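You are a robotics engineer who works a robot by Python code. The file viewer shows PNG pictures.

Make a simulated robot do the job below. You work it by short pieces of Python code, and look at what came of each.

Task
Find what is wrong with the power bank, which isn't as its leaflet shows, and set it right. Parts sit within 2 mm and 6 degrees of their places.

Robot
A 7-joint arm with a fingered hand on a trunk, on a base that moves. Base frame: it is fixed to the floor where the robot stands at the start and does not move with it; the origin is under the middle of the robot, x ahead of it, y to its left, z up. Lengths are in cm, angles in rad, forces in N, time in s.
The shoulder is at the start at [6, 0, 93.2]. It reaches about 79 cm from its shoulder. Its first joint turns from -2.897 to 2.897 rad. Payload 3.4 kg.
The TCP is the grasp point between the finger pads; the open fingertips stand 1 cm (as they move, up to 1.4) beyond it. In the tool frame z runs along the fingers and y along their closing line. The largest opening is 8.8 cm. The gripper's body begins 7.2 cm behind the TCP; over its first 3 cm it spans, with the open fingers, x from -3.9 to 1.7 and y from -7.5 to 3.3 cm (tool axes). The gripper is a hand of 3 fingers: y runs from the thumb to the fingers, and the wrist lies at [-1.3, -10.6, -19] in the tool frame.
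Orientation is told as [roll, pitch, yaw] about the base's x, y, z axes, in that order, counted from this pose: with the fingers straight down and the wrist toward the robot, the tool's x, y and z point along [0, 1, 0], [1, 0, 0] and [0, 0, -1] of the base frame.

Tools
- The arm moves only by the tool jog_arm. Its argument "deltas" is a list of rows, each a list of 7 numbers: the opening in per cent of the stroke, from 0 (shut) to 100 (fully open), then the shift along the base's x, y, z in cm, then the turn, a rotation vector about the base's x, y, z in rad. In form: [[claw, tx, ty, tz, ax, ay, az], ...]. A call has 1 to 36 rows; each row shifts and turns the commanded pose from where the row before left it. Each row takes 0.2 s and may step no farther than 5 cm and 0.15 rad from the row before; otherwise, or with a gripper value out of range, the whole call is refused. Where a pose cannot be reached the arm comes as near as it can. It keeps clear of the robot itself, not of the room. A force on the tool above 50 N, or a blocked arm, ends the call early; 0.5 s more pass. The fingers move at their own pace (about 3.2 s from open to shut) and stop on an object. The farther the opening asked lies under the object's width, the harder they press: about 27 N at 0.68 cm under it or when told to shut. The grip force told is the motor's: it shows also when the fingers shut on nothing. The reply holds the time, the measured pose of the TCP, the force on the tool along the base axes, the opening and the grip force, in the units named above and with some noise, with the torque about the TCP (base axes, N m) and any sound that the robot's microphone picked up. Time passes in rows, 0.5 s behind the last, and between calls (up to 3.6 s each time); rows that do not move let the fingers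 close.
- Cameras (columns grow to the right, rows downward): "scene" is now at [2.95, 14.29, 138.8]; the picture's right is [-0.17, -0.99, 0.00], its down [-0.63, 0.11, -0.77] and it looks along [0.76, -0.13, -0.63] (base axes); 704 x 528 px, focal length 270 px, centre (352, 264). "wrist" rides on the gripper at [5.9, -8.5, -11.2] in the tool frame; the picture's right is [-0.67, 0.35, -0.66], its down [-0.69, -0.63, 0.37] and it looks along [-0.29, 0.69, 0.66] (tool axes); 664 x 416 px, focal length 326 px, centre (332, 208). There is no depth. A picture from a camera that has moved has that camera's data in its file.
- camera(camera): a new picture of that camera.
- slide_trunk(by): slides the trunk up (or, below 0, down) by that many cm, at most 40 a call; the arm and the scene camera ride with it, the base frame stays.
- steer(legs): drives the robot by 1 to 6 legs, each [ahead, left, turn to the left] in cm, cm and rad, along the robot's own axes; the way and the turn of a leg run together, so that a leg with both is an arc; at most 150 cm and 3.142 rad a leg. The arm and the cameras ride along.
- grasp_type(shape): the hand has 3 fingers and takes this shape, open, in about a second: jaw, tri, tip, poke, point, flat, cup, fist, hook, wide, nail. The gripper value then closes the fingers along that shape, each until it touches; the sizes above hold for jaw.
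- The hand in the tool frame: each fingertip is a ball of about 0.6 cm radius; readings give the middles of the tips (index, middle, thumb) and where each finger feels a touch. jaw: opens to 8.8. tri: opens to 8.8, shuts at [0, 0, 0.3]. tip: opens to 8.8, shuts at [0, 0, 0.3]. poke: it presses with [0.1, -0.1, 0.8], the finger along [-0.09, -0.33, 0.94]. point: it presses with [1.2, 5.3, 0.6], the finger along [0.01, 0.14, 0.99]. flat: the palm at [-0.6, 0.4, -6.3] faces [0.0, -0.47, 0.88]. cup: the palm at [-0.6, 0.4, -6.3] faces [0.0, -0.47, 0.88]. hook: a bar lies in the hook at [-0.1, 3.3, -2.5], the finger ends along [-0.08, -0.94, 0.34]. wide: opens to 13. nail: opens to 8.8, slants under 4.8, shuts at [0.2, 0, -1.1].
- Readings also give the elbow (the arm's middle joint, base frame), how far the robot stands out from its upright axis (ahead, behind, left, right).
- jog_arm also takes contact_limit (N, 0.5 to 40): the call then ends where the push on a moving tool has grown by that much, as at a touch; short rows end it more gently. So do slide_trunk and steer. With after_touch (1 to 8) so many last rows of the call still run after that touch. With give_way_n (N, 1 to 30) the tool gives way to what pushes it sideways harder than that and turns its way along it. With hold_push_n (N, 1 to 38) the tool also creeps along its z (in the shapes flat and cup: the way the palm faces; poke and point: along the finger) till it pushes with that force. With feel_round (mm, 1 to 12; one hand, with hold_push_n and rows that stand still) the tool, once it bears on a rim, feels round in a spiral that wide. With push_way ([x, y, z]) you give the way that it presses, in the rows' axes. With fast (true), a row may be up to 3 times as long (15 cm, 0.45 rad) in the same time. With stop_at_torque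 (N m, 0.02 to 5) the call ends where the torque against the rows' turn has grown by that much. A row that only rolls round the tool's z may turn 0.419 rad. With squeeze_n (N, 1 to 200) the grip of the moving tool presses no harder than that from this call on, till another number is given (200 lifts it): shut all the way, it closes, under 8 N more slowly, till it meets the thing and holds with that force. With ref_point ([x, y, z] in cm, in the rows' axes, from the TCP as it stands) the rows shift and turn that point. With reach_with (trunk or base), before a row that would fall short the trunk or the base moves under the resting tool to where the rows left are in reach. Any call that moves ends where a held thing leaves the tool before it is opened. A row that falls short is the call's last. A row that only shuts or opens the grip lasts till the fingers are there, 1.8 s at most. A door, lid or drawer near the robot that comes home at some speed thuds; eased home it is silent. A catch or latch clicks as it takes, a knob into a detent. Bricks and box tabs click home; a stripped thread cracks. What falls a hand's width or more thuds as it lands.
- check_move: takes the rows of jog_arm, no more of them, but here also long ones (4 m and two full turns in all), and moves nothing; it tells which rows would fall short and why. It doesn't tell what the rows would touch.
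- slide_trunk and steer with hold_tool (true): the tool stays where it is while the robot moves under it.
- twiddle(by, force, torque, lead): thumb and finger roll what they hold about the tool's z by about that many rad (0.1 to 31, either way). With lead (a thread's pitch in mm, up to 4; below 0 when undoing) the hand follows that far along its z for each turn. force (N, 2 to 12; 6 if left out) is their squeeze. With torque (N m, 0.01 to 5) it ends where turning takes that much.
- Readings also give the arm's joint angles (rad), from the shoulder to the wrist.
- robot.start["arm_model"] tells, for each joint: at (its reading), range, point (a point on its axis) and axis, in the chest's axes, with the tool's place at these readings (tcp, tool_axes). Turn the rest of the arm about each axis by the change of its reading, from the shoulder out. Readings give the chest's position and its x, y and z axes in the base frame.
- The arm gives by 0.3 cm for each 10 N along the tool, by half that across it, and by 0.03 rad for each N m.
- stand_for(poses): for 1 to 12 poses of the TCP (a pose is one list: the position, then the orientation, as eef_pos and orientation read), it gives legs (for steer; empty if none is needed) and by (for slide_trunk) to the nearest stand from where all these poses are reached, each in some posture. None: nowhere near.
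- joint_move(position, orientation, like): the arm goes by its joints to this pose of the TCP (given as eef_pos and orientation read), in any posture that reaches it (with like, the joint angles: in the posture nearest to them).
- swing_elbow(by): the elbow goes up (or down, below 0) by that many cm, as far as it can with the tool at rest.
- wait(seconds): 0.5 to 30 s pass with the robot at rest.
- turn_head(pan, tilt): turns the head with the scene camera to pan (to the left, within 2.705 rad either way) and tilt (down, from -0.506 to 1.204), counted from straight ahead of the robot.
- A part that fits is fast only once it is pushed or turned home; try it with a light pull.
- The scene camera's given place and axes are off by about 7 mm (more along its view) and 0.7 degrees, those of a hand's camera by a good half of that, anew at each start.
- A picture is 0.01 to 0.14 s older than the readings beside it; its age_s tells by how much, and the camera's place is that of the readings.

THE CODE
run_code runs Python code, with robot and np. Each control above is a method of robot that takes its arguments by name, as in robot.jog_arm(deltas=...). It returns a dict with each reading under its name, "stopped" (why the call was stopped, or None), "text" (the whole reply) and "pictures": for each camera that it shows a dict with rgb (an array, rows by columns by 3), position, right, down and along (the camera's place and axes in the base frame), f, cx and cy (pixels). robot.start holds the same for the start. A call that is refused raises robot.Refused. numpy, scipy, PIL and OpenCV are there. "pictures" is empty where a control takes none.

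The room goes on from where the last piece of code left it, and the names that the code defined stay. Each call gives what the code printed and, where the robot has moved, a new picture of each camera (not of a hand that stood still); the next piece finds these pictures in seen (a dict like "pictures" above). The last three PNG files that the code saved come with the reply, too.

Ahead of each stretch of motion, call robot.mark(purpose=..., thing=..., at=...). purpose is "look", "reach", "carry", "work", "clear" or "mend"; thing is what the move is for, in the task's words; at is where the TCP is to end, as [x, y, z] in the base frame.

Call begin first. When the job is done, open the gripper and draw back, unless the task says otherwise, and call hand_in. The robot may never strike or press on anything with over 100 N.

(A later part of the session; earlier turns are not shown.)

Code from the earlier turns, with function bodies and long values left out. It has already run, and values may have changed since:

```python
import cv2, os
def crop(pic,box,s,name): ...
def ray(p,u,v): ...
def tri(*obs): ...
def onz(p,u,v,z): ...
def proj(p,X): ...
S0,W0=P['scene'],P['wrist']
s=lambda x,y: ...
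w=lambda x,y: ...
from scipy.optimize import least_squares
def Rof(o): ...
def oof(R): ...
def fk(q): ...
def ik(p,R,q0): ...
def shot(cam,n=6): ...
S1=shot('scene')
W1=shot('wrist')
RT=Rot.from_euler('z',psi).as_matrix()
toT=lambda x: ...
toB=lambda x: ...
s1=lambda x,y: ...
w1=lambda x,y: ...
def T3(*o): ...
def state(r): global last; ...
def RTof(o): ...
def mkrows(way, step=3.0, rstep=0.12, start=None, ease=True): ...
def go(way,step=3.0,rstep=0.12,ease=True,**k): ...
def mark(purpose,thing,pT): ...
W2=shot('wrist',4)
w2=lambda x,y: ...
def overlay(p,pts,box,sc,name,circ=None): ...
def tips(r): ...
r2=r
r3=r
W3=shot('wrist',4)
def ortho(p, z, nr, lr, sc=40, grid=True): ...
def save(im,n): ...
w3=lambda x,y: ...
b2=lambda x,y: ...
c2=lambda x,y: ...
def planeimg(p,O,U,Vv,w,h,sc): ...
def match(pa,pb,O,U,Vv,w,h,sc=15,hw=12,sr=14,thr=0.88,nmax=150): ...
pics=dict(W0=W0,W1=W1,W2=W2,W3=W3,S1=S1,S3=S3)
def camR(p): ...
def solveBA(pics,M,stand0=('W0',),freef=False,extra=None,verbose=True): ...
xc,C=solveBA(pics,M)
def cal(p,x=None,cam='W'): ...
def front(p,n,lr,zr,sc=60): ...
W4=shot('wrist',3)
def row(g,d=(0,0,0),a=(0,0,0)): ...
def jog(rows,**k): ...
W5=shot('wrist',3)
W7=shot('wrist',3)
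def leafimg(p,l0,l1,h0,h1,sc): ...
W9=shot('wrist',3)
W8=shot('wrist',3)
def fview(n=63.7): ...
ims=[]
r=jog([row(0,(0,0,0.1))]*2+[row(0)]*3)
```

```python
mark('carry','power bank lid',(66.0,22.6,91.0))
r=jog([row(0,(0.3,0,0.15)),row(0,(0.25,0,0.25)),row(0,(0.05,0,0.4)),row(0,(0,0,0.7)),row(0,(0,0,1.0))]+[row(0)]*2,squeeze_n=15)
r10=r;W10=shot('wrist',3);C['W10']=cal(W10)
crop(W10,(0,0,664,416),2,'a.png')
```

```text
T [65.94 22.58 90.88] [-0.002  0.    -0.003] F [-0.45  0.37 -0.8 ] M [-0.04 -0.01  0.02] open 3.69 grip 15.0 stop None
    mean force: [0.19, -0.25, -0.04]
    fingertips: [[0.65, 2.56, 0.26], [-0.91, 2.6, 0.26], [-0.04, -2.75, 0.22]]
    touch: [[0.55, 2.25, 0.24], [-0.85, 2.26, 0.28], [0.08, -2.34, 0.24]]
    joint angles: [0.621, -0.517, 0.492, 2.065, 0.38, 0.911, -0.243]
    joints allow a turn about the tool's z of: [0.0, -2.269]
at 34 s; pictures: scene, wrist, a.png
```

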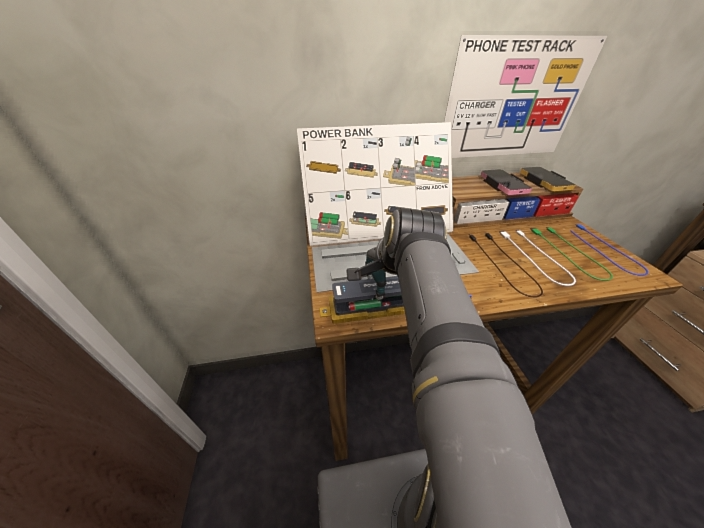

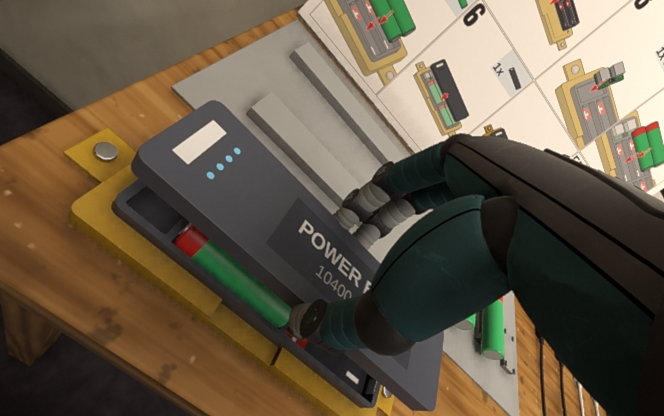

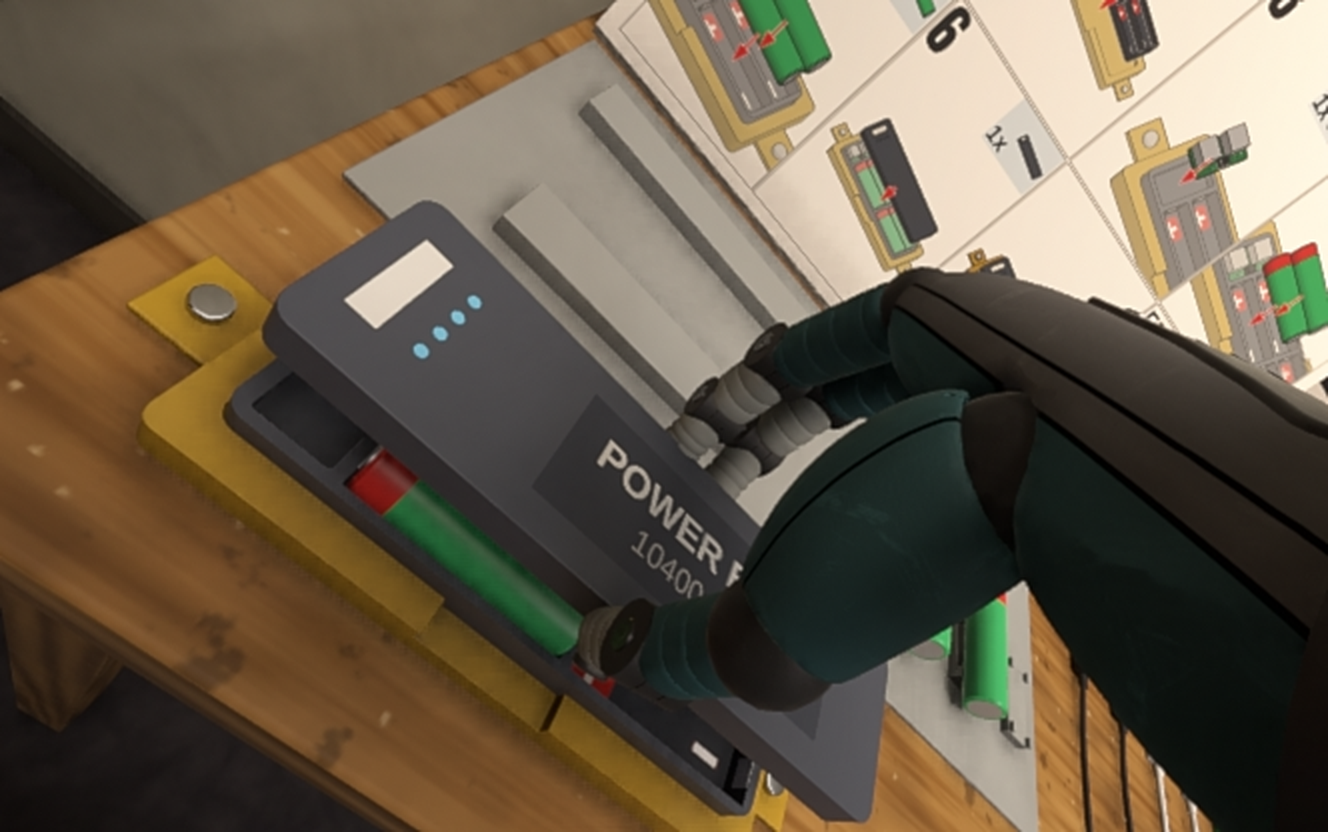

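```python
def leds(p,z):
    im=p['rgb'].astype(float);m=np.clip(im[...,2]-im[...,0]-20,0,None)*(im[...,1]>110)
    n,lab,st,ce=cv2.connectedComponentsWithStats((m>5).astype(np.uint8));out=[]
    for i in range(1,n):
        if 15<st[i,4]<120 and ce[i,0]<300:
            yy,xx=np.nonzero(lab==i);wt=m[yy,xx];out.append((np.average(xx,weights=wt)+.5,np.average(yy,weights=wt)+.5))
    out.sort();return np.array([toT(onz(p,*u,z)) for u in out])
for k,W in dict(W2=W2,W3=W3,W4=W4,W5=W5,W7=W7).items():
    L=leds(cal(W),88.46);print(k,len(L),L.mean(0),L[-1]-L[0])
xc0=xc.copy()
xc=xc0.copy();xc[3:6]+=camR(W2).T@toB([-0.12,0,-0.33]);xc[9:12]+=camR(S1).T@toB([-0.12,0,-0.33])
C0=dict(C)
for k in pics: C[k]=dict(C0[k],position=C0[k]['position']+toB([-0.12,0,-0.33]))
overlay(cal(W3),tips(r3)+tips(r2),(240,150,440,400),4,'b.png',0.6)
cw=lambda k,s:(lambda x,y:(C[k],x/s,y/s))
w1,w2,w3=cw('W1',3),cw('W2',2),cw('W3',2)
print('rest1',T3(w1(217,42),w2(562,524)),T3(w1(290,24),w2(586,486)),T3(w2(375,360),w3(467,239)),T3(w2(410,329),w3(508,208)))
print('foot',T3(w1(220,58),w2(556,528)),T3(w2(368,368),w3(460,251)))
print('rest2',T3(w1(492,66),w2(665,455)),T3(w1(541,54),w2(682,426)))
save(ortho(C['W2'],86.2,(72,92),(12,34),45),'a.png')
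```

```text
W2 4 [66.1   28.805 88.46 ] [1.8 0.  0. ]
W3 4 [66.03   28.7525 88.46  ] [1.8 0.  0. ]
W4 4 [65.915 28.8   88.46 ] [ 1.79 -0.02  0.  ]
W5 4 [66.1675 28.7725 88.46  ] [ 1.81 -0.01  0.  ]
W7 4 [66.2325 28.7275 88.46  ] [1.82 0.   0.  ]
rest1 (array([74.98, 18.59, 86.07]), [0.0, 0.0]) (array([77.71, 18.59, 86.1 ]), [0.03, 0.03]) (array([75.1 , 30.61, 85.75]), [0.05, 0.05]) (array([77.5 , 30.56, 86.11]), [0.0, 0.0])
foot (array([75.03, 18.52, 85.43]), [0.05, 0.05]) (array([74.78, 30.54, 85.37]), [0.0, 0.0])
rest2 (array([83.47, 15.29, 86.13]), [0.04, 0.04]) (array([86.28, 15.2 , 86.08]), [0.13, 0.13])
at 34 s; pictures: b.png, a.png
```

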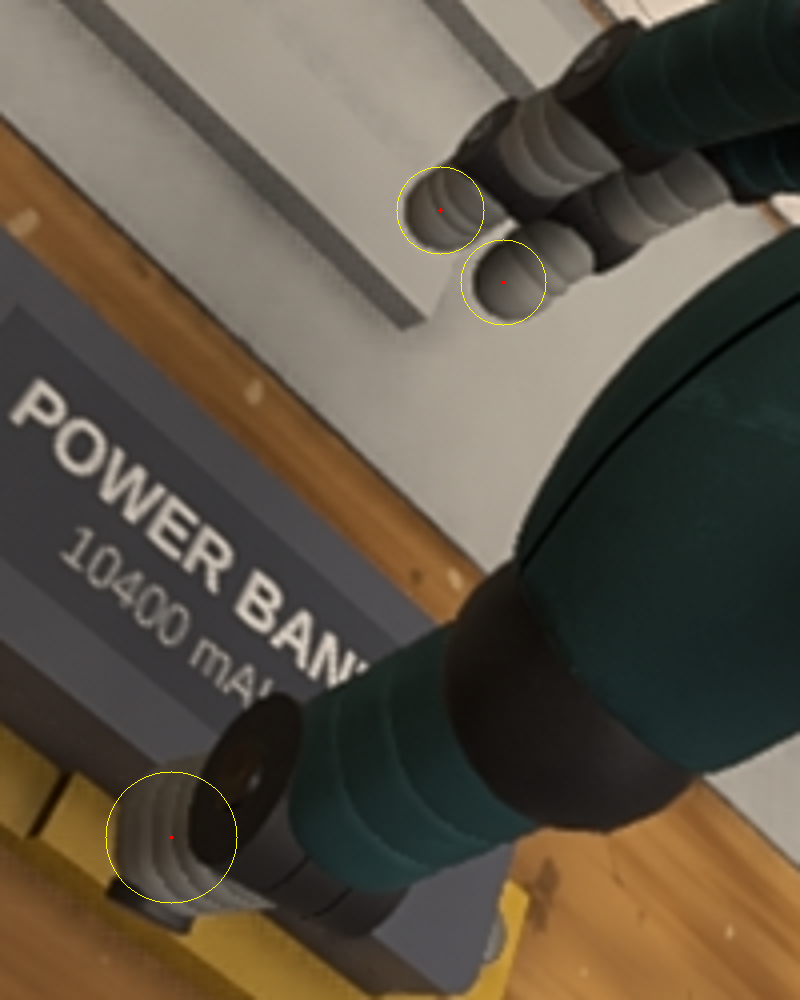

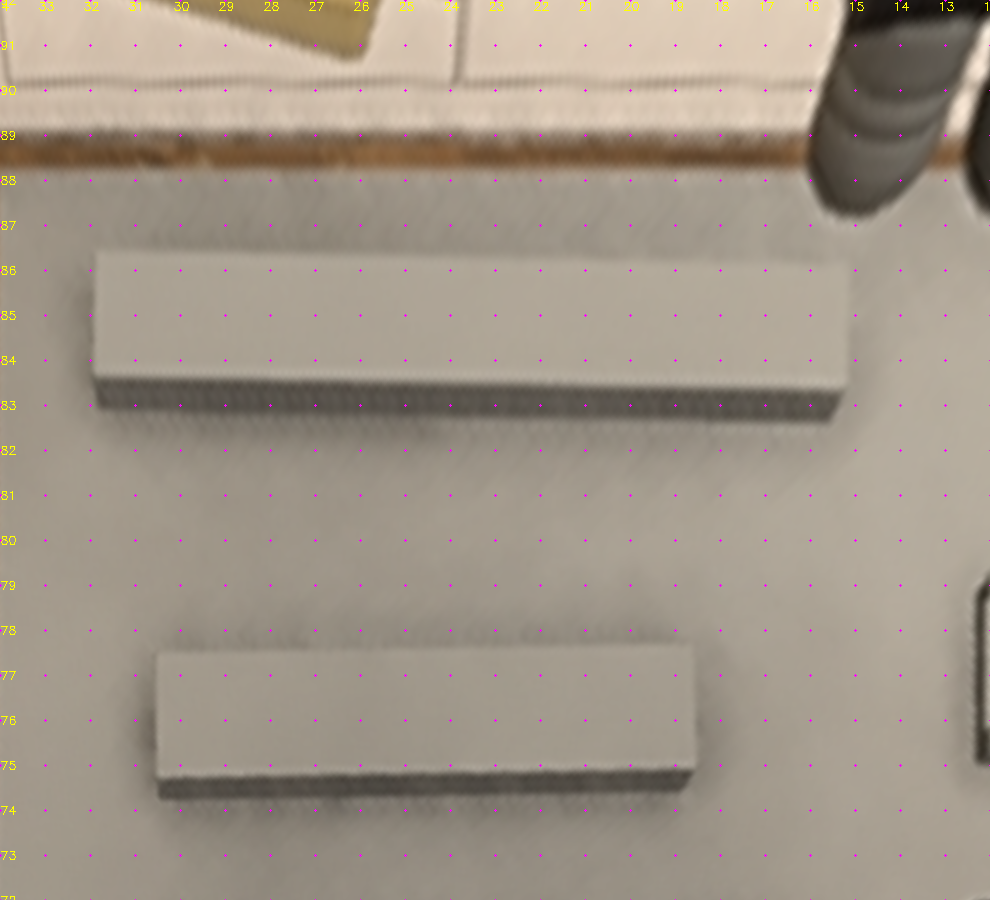

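```python
mark('carry','power bank lid',(76.3,24.55,86.25))
r=go([((71.5,23.2,91.5),(0,0,0),0)],step=2.5)
r11=r;W11=shot('wrist',4);C['W11']=cal(W11);S11=shot('scene',4);C['S11']=cal(S11,cam='S')
def gam(im,g=.6): return (255*(im/255.)**g).astype(np.uint8)
save(gam(ortho(C['W11'],87.06,(62,70),(13,33),65)),'a.png')
crop(gam(W11['rgb']),(0,190,330,416),4,'b.png')
crop(S11,(310,260,430,340),9,'c.png')
```

```text
T [71.39 23.15 91.42] [ 0.     0.    -0.003] F [-0.23  0.34  0.  ] M [0.01 0.   0.02] open 3.84 grip 15.2 stop None
    fingertips: [[0.55, 2.49, 0.32], [-1.0, 2.53, 0.28], [0.0, -2.78, 0.39]]
    touch: [[0.5, 2.17, 0.26], [-0.92, 2.23, 0.24], [0.02, -2.43, 0.3]]
    joint angles: [0.705, -0.288, 0.654, 1.864, 0.239, 0.867, -0.108]
    joints allow a turn about the tool's z of: [2.094, -2.094]
at 35 s; pictures: scene, wrist, a.png, b.png, c.png
```

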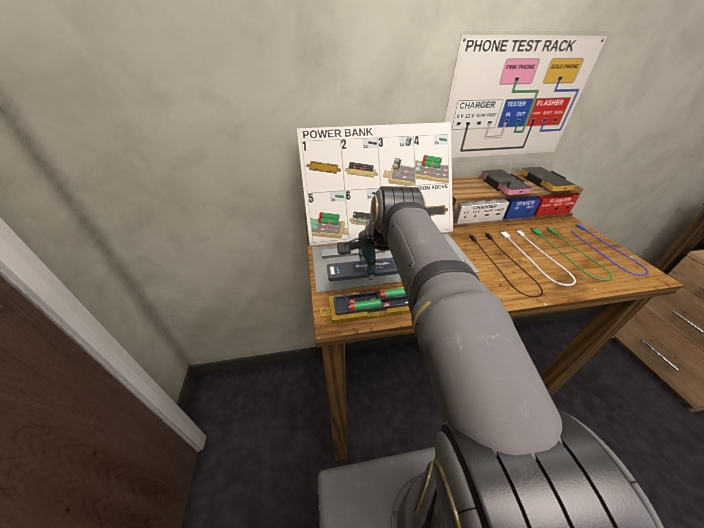

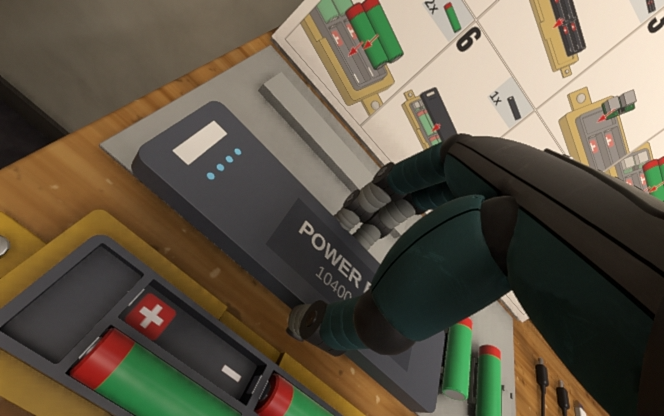

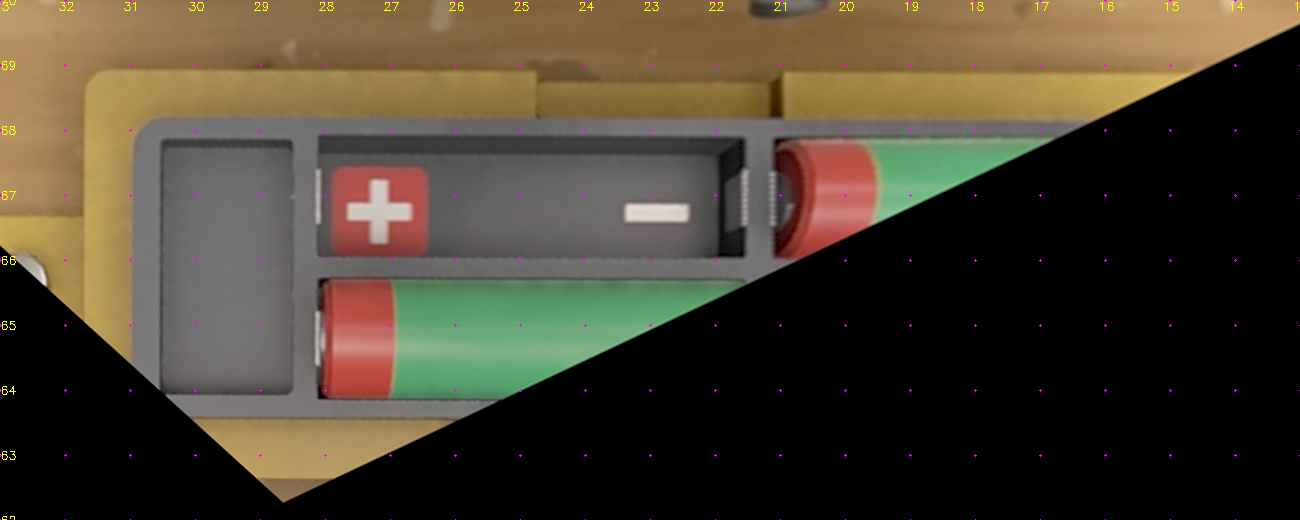

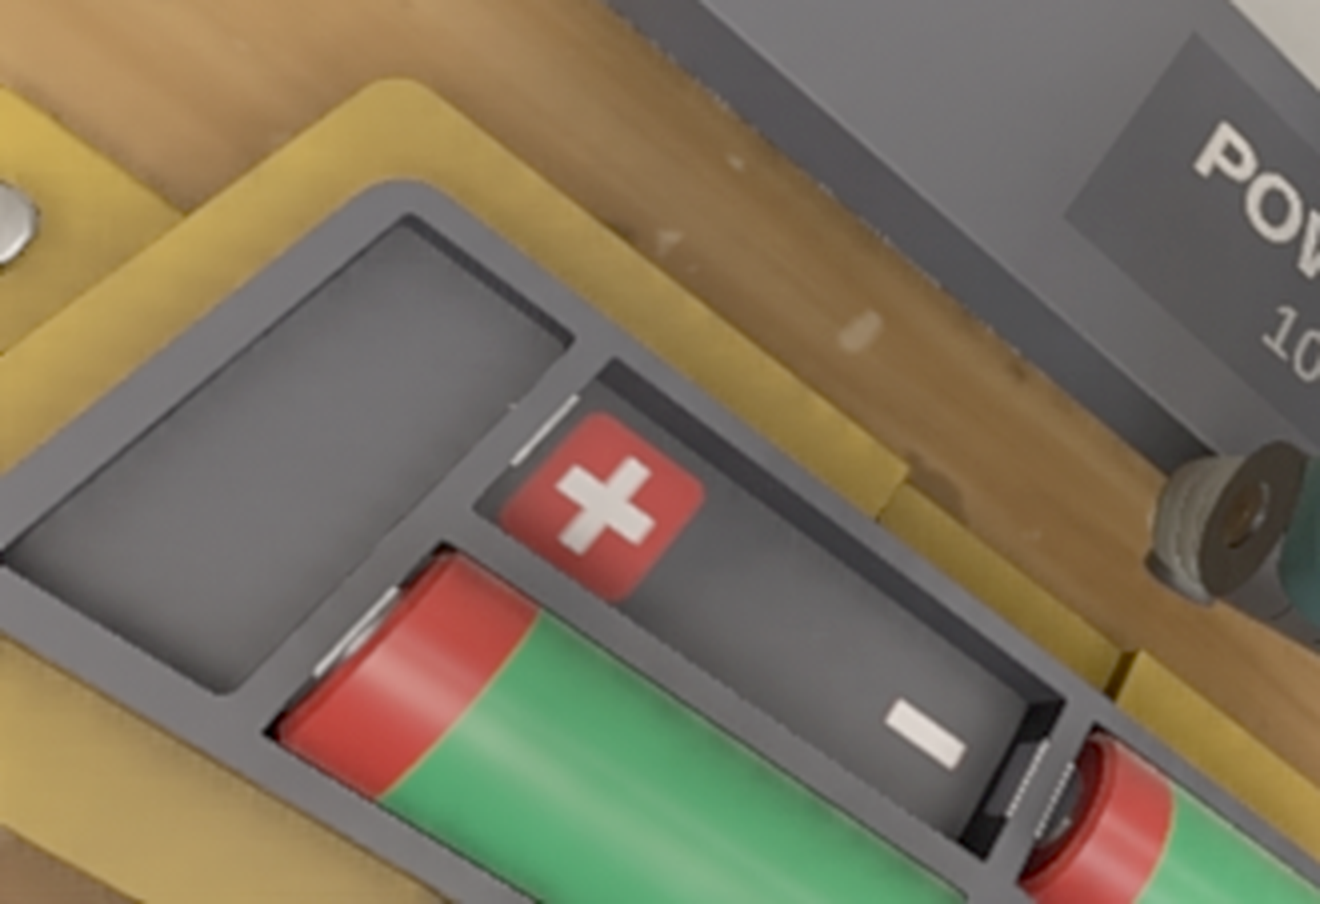

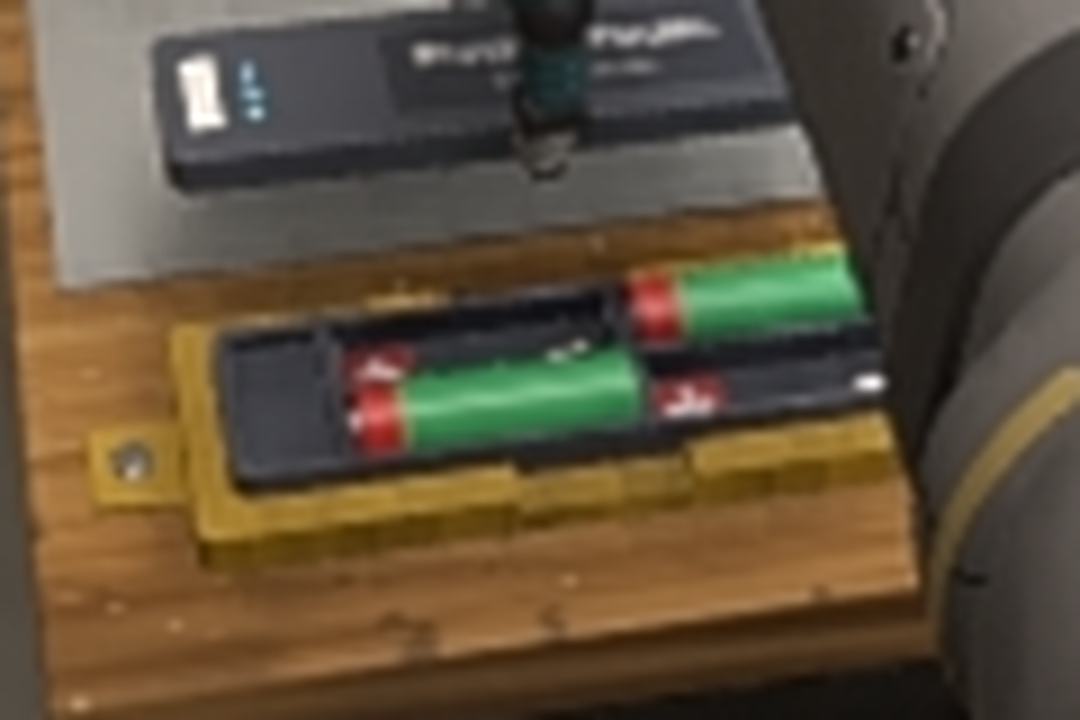

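```python
r=go([((75.3,24.3,90.0),(0,0,0),0),((76.3,24.55,87.6),(0,0,0.005),0)],step=2.5)
r=jog([row(0,(0,0,-0.4))]*2+[row(0,(0,0,-0.2))]*4,contact_limit=2.5)
r12=r;W12=shot('wrist',3);C['W12']=cal(W12)
crop(gam(W12['rgb'],.8),(0,0,664,416),2,'a.png')
```

```text
T [76.5  24.57 87.62] [-0.001  0.001  0.005] F [0.18 0.38 0.  ] M [ 0.01  0.   -0.02] open 3.84 grip 14.7 stop None
    fingertips: [[0.55, 2.49, 0.32], [-1.0, 2.53, 0.28], [0.0, -2.78, 0.39]]
    touch: [[0.48, 2.25, 0.36], [-0.97, 2.17, 0.32], [0.1, -2.41, 0.39]]
    joint angles: [0.731, -0.026, 0.836, 1.787, -0.065, 0.731, 0.136]
    joints allow a turn about the tool's z of: [1.745, -2.094]
T [76.4  24.48 86.35] [-0.001 -0.001  0.007] F [0.08 0.67 0.4 ] M [ 0.01 -0.06  0.01] open 3.84 grip 15.1 stop stopped in row 6: the force on the tool changed by as much as was asked; the commanded pose now lies on the row's line, as far along as the tool got
    fingertips: [[0.55, 2.49, 0.32], [-1.0, 2.53, 0.28], [0.0, -2.78, 0.39]]
    touch: [[0.48, 2.17, 0.27], [-0.86, 2.12, 0.37], [-0.02, -2.61, 0.26]]
    joint angles: [0.726, -0.021, 0.834, 1.824, -0.077, 0.689, 0.148]
    joints allow a turn about the tool's z of: [1.92, -2.094]
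    stopped in row 6: the force on the tool changed by as much as was asked; the commanded pose now lies on the row's line, as far along as the tool got
at 38 s; pictures: scene, wrist, a.png
```

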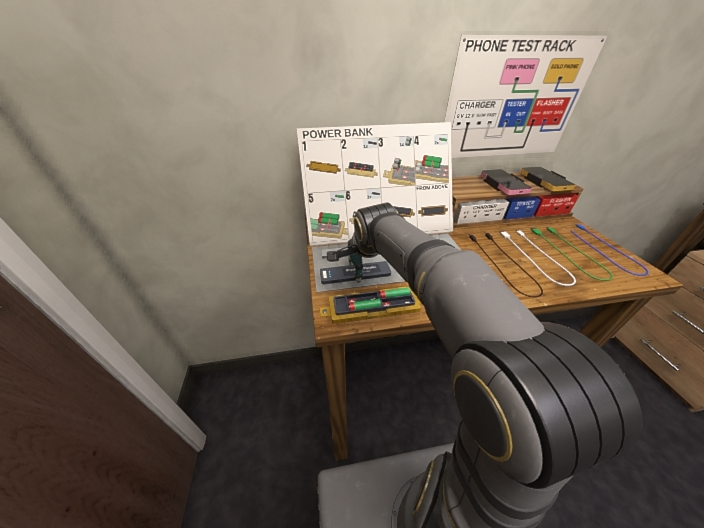

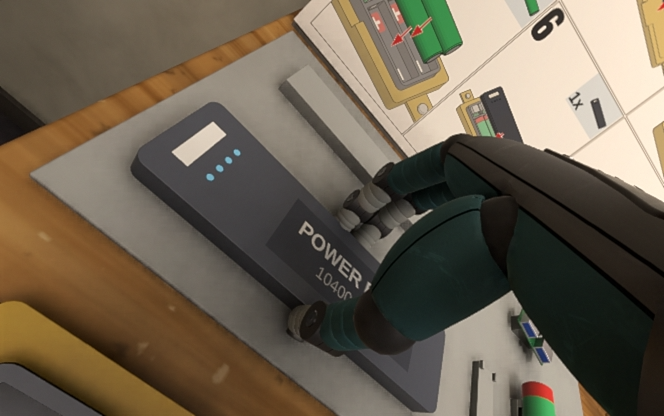

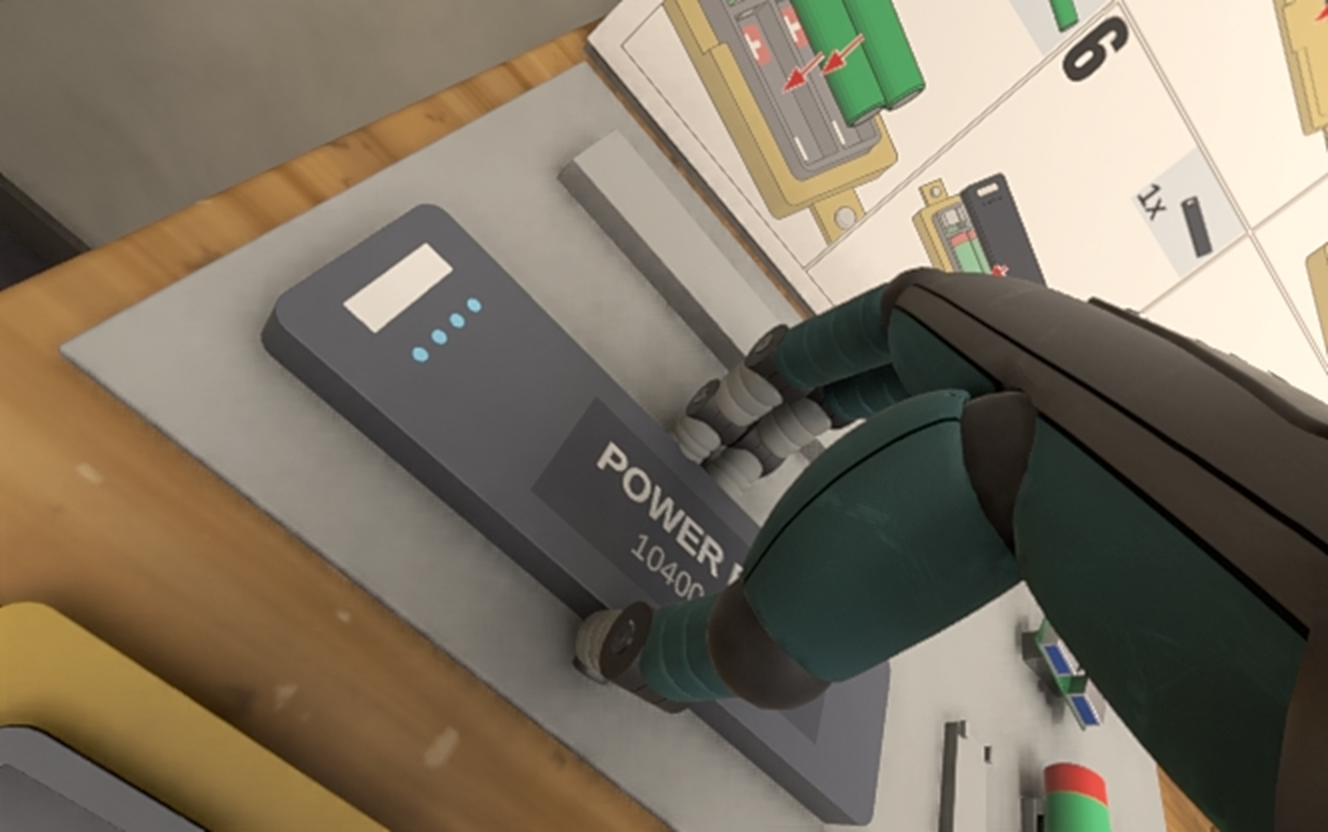

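```python
crop(gam(W12['rgb'],.8),(500,300,570,380),12,'a.png')
crop(gam(W1['rgb'],.8),(210,55,265,110),16,'b.png')
crop(gam(W0['rgb'],.8),(325,58,370,103),16,'c.png')
for yaw,p in [(1.05,(86,5.6,87)),(1.05,(84,5.6,92)),(-0.52,(86,5.6,87)),(-1.57,(78,6.8,87)),(-1.57,(78,2.2,87))]:
    print(yaw,p,robot.check_move(deltas=mkrows([((76.3,24.5,92),(0,0,0),60),(p,(0,0,yaw),60)]))['text'])
```

```text
1.05 (86, 5.6, 87) would fall short: row 12, 13 (row 12: the arm is stretched; short by 1.1 cm and 0.052 rad; the last pose is in reach with the trunk moved by 10.0 cm; with reach_with the robot looks for a place from which the rows are in reach)
fingertips at the last pose, as now bent (base frame): [[84.4, -21.6, 86.6], [85.3, -22.8, 86.6], [80.7, -25.5, 86.7]]
1.05 (84, 5.6, 92) would fall short: row 12, 13 (row 12: the arm is stretched; short by 1.5 cm and 0.07 rad; the last pose is in reach with the trunk moved by 10.0 cm; with reach_with the robot looks for a place from which the rows are in reach)
fingertips at the last pose, as now bent (base frame): [[82.5, -20.9, 91.6], [83.4, -22.0, 91.6], [78.8, -24.7, 91.6]]
-0.52 (86, 5.6, 87) every row is in reach
fingertips at the last pose, as now bent (base frame): [[84.8, -25.2, 86.6], [83.7, -26.1, 86.6], [81.0, -21.5, 86.6]]
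-1.57 (78, 6.8, 87) every row is in reach
fingertips at the last pose, as now bent (base frame): [[75.4, -22.3, 86.6], [74.0, -21.8, 86.6], [76.7, -17.1, 86.7]]
-1.57 (78, 2.2, 87) every row is in reach
fingertips at the last pose, as now bent (base frame): [[73.8, -26.6, 86.6], [72.4, -26.1, 86.6], [75.1, -21.4, 86.7]]
at 38 s; pictures: scene, wrist, a.png, b.png, c.png
```

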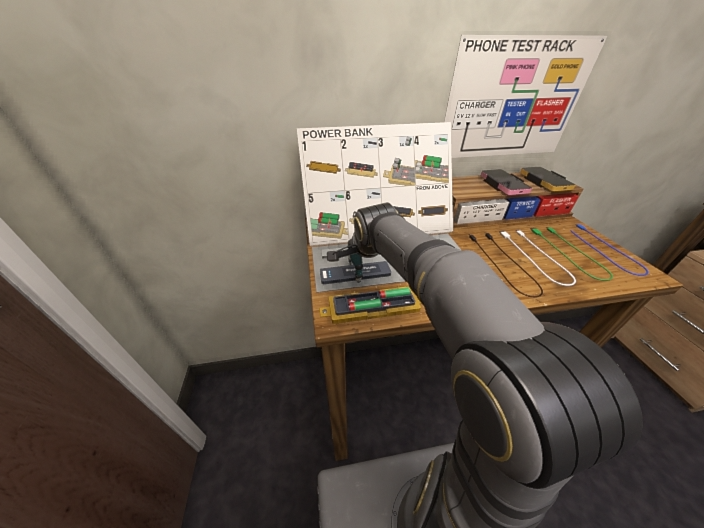

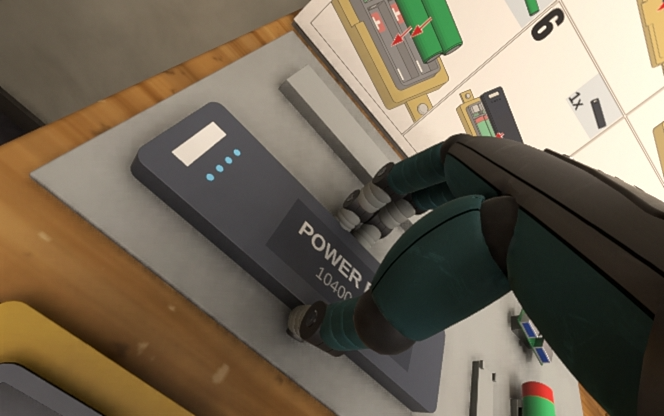

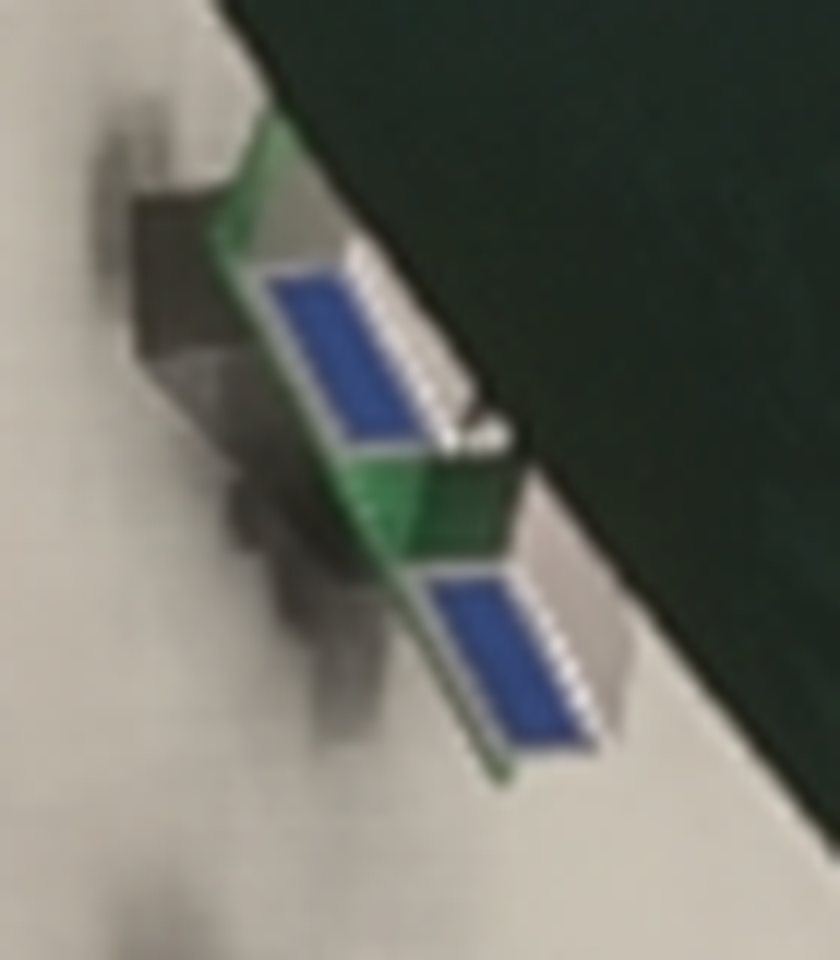

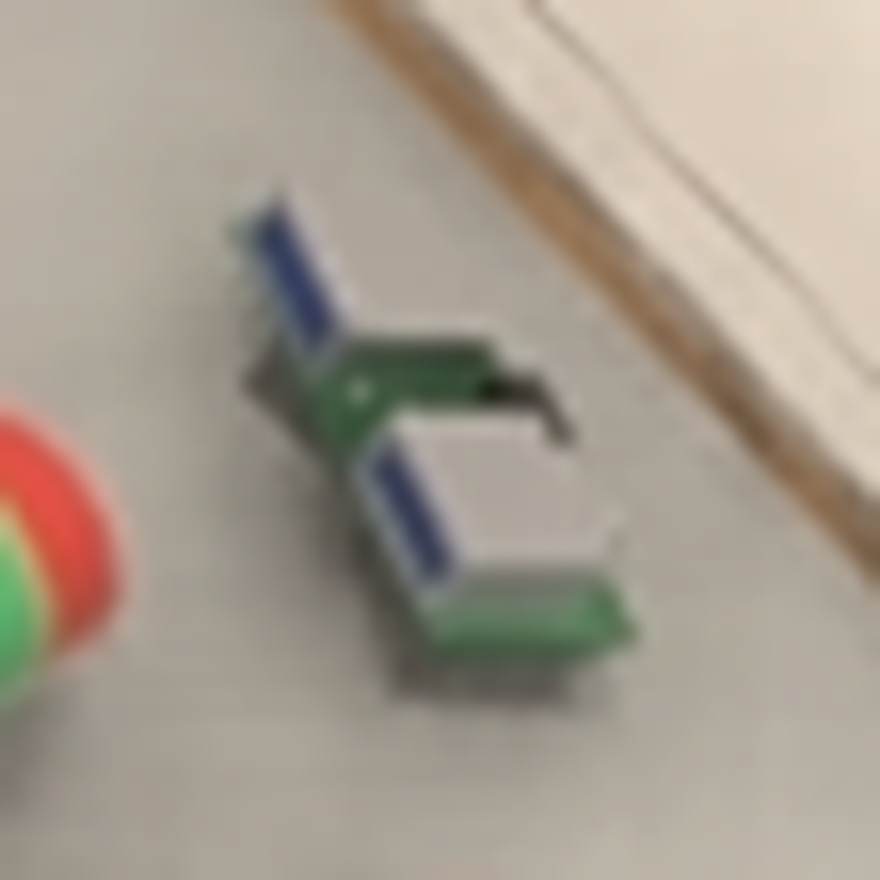

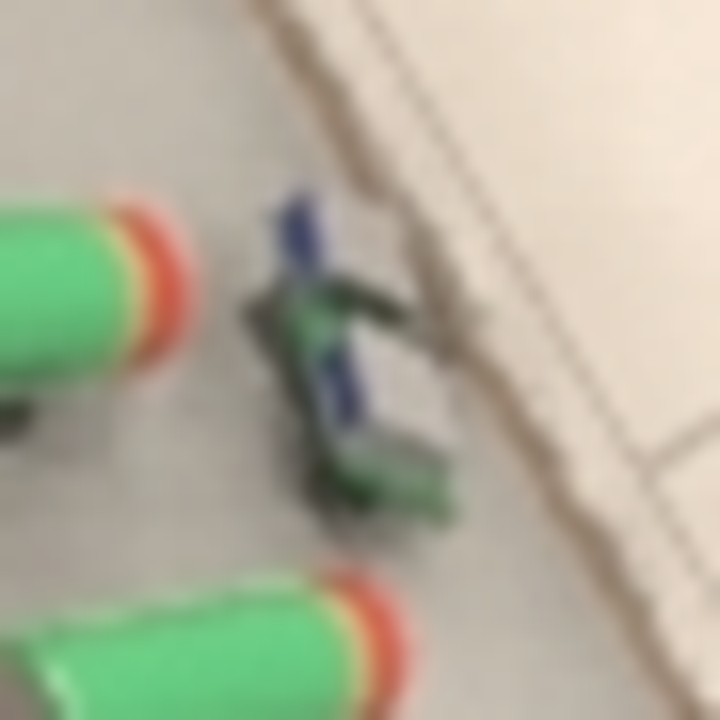

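```python
a=lambda x,y:(C['W12'],500+x/12,300+y/12);b=lambda x,y:(C['W1'],210+x/16,55+y/16)
p1=T3(a(345,358),b(292,280));p2=T3(a(505,662),b(412,512));print(p1,p2,T3(a(505,780),b(432,640)),T3(a(212,240),b(228,232)))
d=p1[0]-p2[0];yb=np.arctan2(d[1],d[0]);cb=(p1[0]+p2[0])/2+0.97*np.array([np.sin(yb),-np.cos(yb),0]);print(yb,cb)
mark('clear','power bank lid',(76.3,24.55,95.3))
r=jog([row(62)]*3)
W13=shot('wrist',2);r13=r
r=robot.slide_trunk(by=9);state(r)
W14=shot('wrist',3);r14=r
print(robot.check_move(deltas=mkrows([((cb[0]-0.5,cb[1],91),(0,0,yb),55),((cb[0],cb[1],87),(0,0,yb),55)]))['text'])
```

```text
(array([84.82,  6.92, 86.63]), [0.03, 0.03]) (array([83.9 ,  5.04, 86.64]), [0.04, 0.04]) (array([83.54,  4.3 , 86.24]), [0.0, 0.0]) (array([85.27,  7.63, 86.15]), [0.0, 0.0])
1.1156955182267074 [85.2313  5.5536 86.635 ]
T [76.35 24.48 86.35] [-0.001 -0.001  0.005] F [-0.86 -1.16  1.3 ] M [-0.   -0.08 -0.03] open 5.57 grip 0.0 stop None
    mean force: [0.1, 0.1, 0.6]
    fingertips: [[0.51, 3.27, 0.29], [-1.03, 3.31, 0.3], [-0.07, -3.53, 0.36]]
    touch: [-, [-0.69, 3.29, 1.0], -]
    joint angles: [0.726, -0.023, 0.834, 1.827, -0.075, 0.688, 0.147]
    joints allow a turn about the tool's z of: [1.92, -2.094]
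T [76.45 24.65 95.34] [-0.001 -0.001  0.007] F [-0.86  0.33  0.1 ] M [ 0.   -0.01 -0.01] open 5.56 grip 0.1 stop None
    fingertips: [[0.51, 3.27, 0.29], [-0.96, 3.32, 0.28], [-0.07, -3.53, 0.36]]
    joint angles: [0.77, -0.024, 0.878, 1.829, -0.072, 0.686, 0.145]
every row is in reach
fingertips at the last pose, as now bent (base frame): [[84.0, -20.9, 86.6], [85.0, -21.9, 86.6], [79.5, -26.0, 86.7]]
at 43 s; pictures: scene, wrist
```

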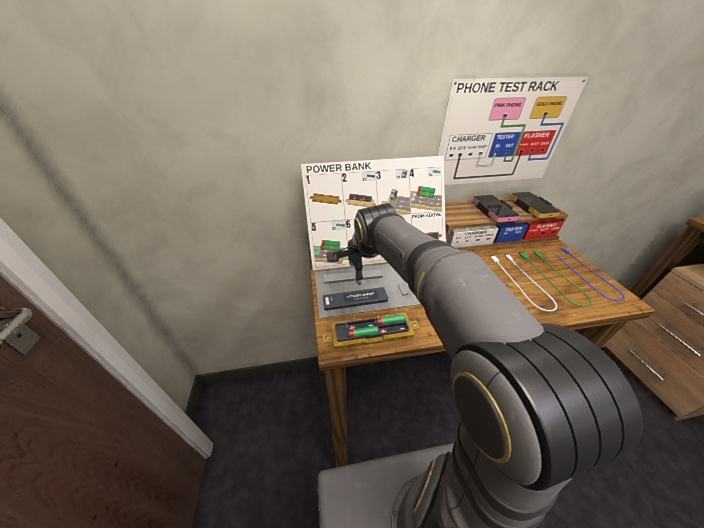

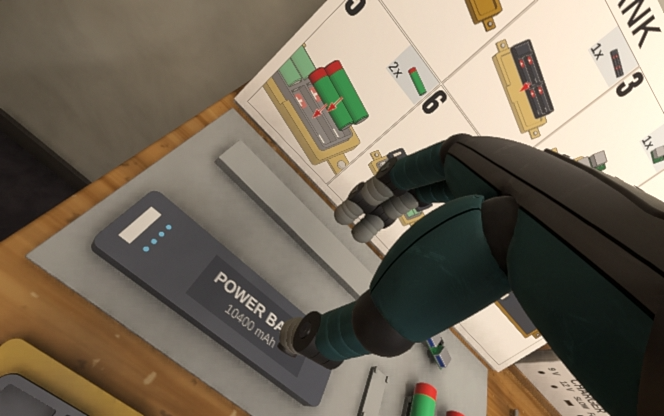

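```python
mark('reach','board',(85.2,5.55,87.1))
r=go([((83.5,8.0,92.5),(0,0,0.95),55),((85.1,5.6,90.2),(0,0,1.1),55)],step=3.0)
r15=r;W15=shot('wrist',4);C['W15']=cal(W15)
save(gam(ortho(C['W15'],86.95,(81,89),(1,10),110),.8),'a.png')
crop(gam(W15['rgb'],.8),(220,200,400,380),6,'b.png')
```

```text
T [85.07  5.69 90.16] [0.002 0.005 1.096] F [-0.34 -0.23 -0.3 ] M [-0.   -0.02 -0.01] open 4.94 grip 0.1 stop None
    fingertips: [[0.5, 2.97, 0.27], [-0.89, 3.0, 0.26], [-0.02, -3.14, 0.37]]
    joint angles: [0.606, 1.096, 0.747, 0.421, -0.024, 1.604, -1.358]
    joints allow a turn about the tool's z of: [2.793, 0.0]
at 46 s; pictures: scene, wrist, a.png, b.png
```

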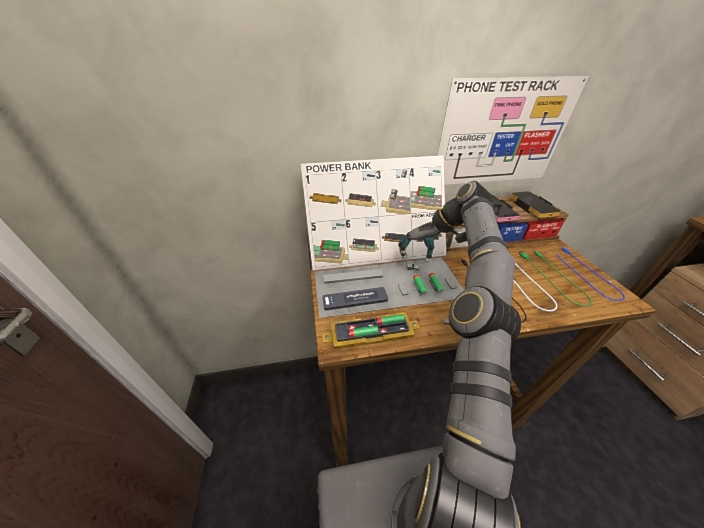

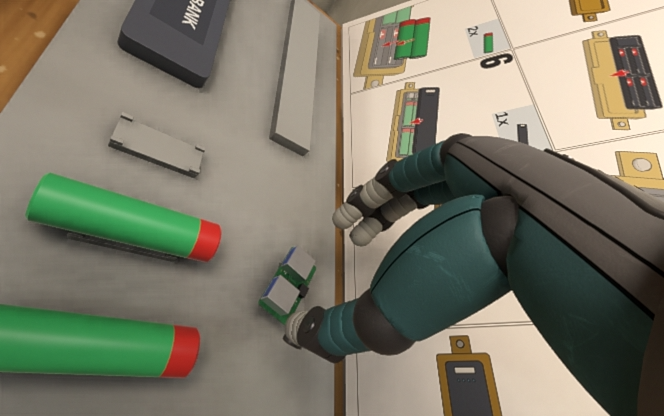

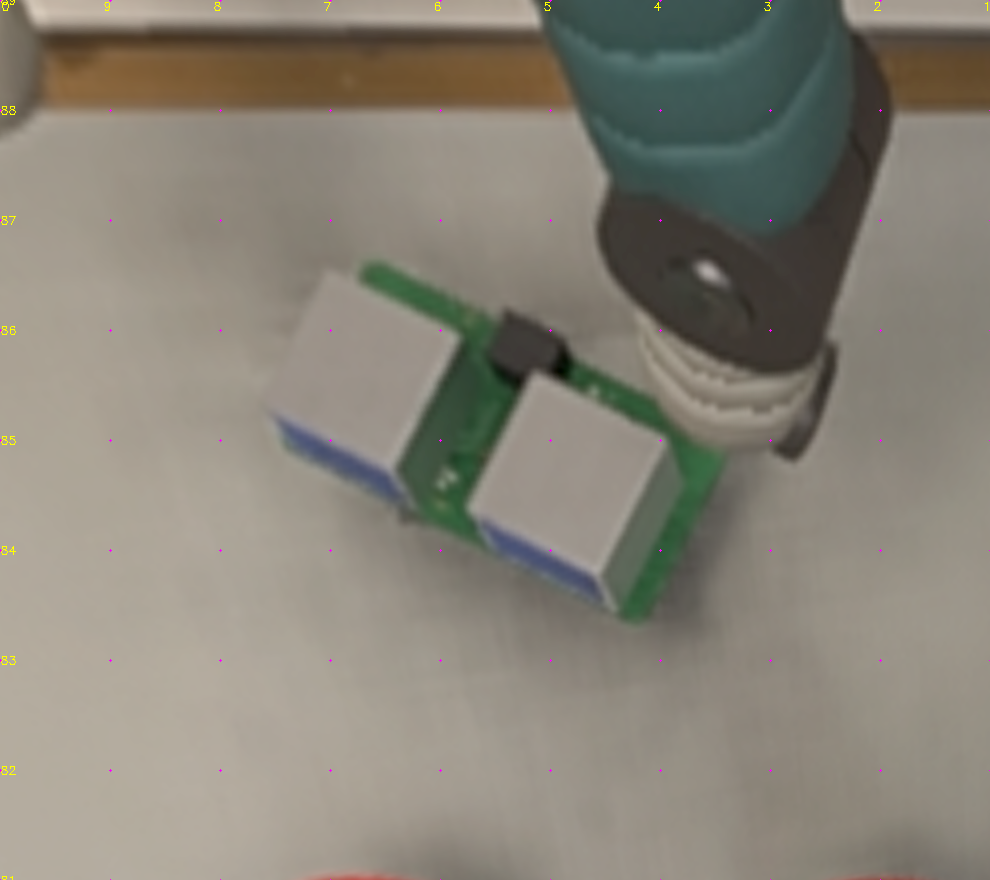

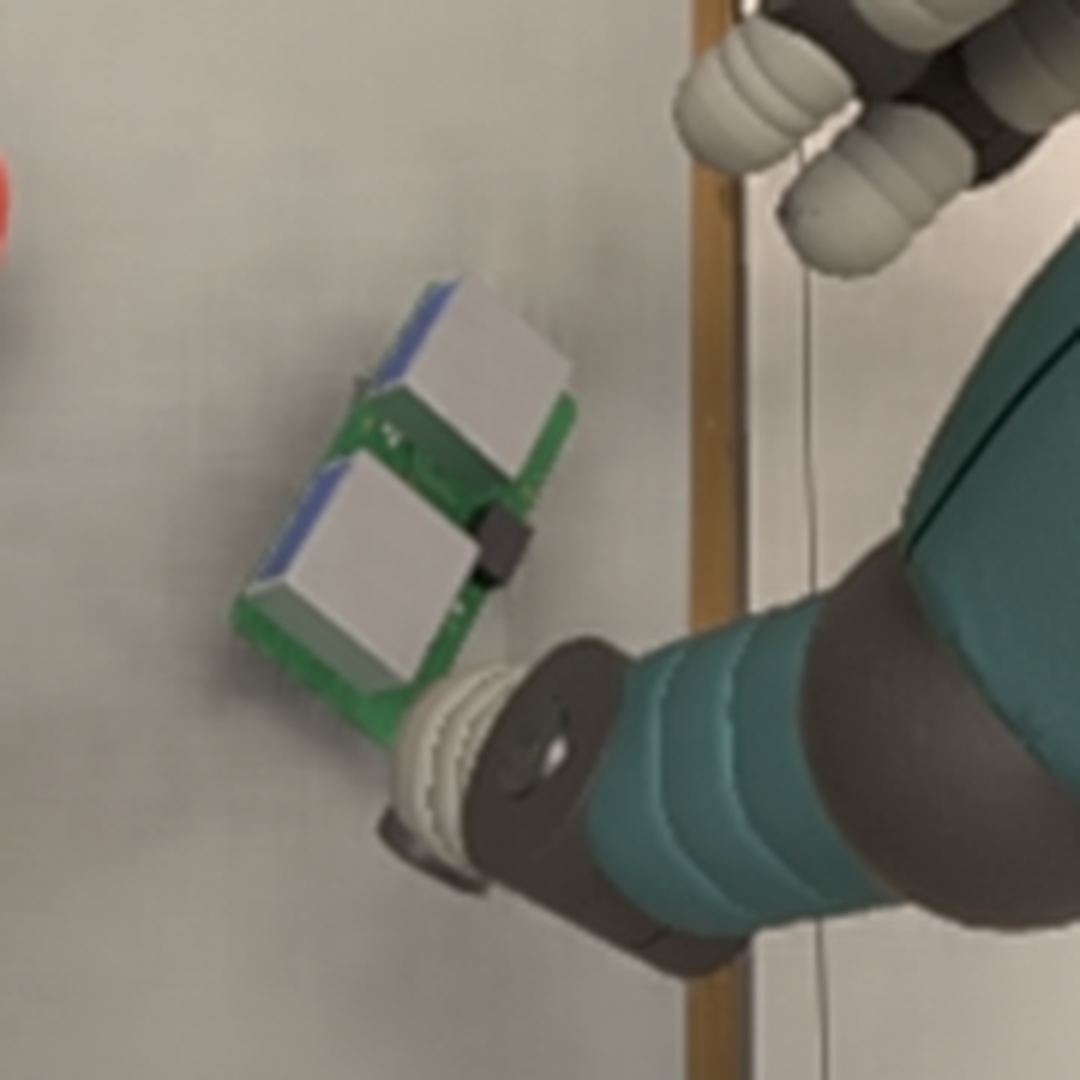

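```python
r=robot.grasp_type(shape='tip');state(r)
# board frame: x to the sockets' mouths, y along the board, z up; origin at middle of the sockets' top
b15=lambda x,y:np.array([220+x/6,200+y/6])
a12=lambda x,y:np.array([500+x/12,300+y/12]);b1=lambda x,y:np.array([210+x/16,55+y/16])
def bres(x):
    c=x[:3];yw=x[3];D,Wo,Wi,H,L,Wd,th=x[4:]
    R=RT@np.array([[-np.sin(yw),np.cos(yw),0],[np.cos(yw),np.sin(yw),0],[0,0,1]]).T
    O=[('W15',(D,-Wo,0),b15(283,580)),('W15',(-D,-Wo,0),b15(412,684)),('W15',(-D,-Wi,0),b15(483,547)),('W15',(D,-Wi,0),b15(360,448)),
       ('W15',(D,Wi,0),b15(401,384)),('W15',(-D,Wi,0),b15(517,482)),('W15',(-D,Wo,0),b15(574,367)),('W15',(D,Wo,0),b15(465,272)),
       ('W15',(D,-Wo,-H),b15(243,592)),('W15',(-D,-Wo,-H),b15(366,695)),('W15',(D,-L,-H-th),b15(226,620)),('W15',(D-Wd,L,-H),b15(582,402)),
       ('W12',(D,(Wo+Wi)/2,-H/2),a12(345,358)),('W12',(D,-(Wo+Wi)/2,-H/2),a12(505,662)),('W12',(D,-L,-H-th/2),a12(505,785)),('W12',(D,Wo,0),a12(352,262)),('W12',(D,Wo,-H),a12(238,268)),
       ('W1',(D,(Wo+Wi)/2,-H/2),b1(292,280)),('W1',(D,-(Wo+Wi)/2,-H/2),b1(412,512))]
    return np.r_[np.concatenate([proj(C[k],toB(c)+R@np.array(X))-u for k,X,u in O]),(th-.14)/.05]
sol=least_squares(bres,[84.97,5.73,86.95,1.12,.7,1.71,.39,.65,1.9,1.9,.14]);print(sol.x,np.abs(sol.fun).max());BD=sol.x
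```

```text
T [85.07  5.69 90.18] [0.004 0.005 1.096] F [ 0.33 -0.62 -0.2 ] M [ 0.02 -0.    0.02] open 7.97 grip 0.0 stop None
    fingertips: [[0.11, 4.87, 0.18], [-0.86, -0.25, -3.61], [0.12, -5.04, 0.11]]
    joint angles: [0.604, 1.098, 0.747, 0.415, -0.024, 1.607, -1.358]
[85.0708  5.737  87.0538  1.1271  0.7191  1.6752  0.3628  0.7189  1.9224  2.0466  0.107 ] 2.1399114884625305
at 47 s; pictures: scene, wrist
```

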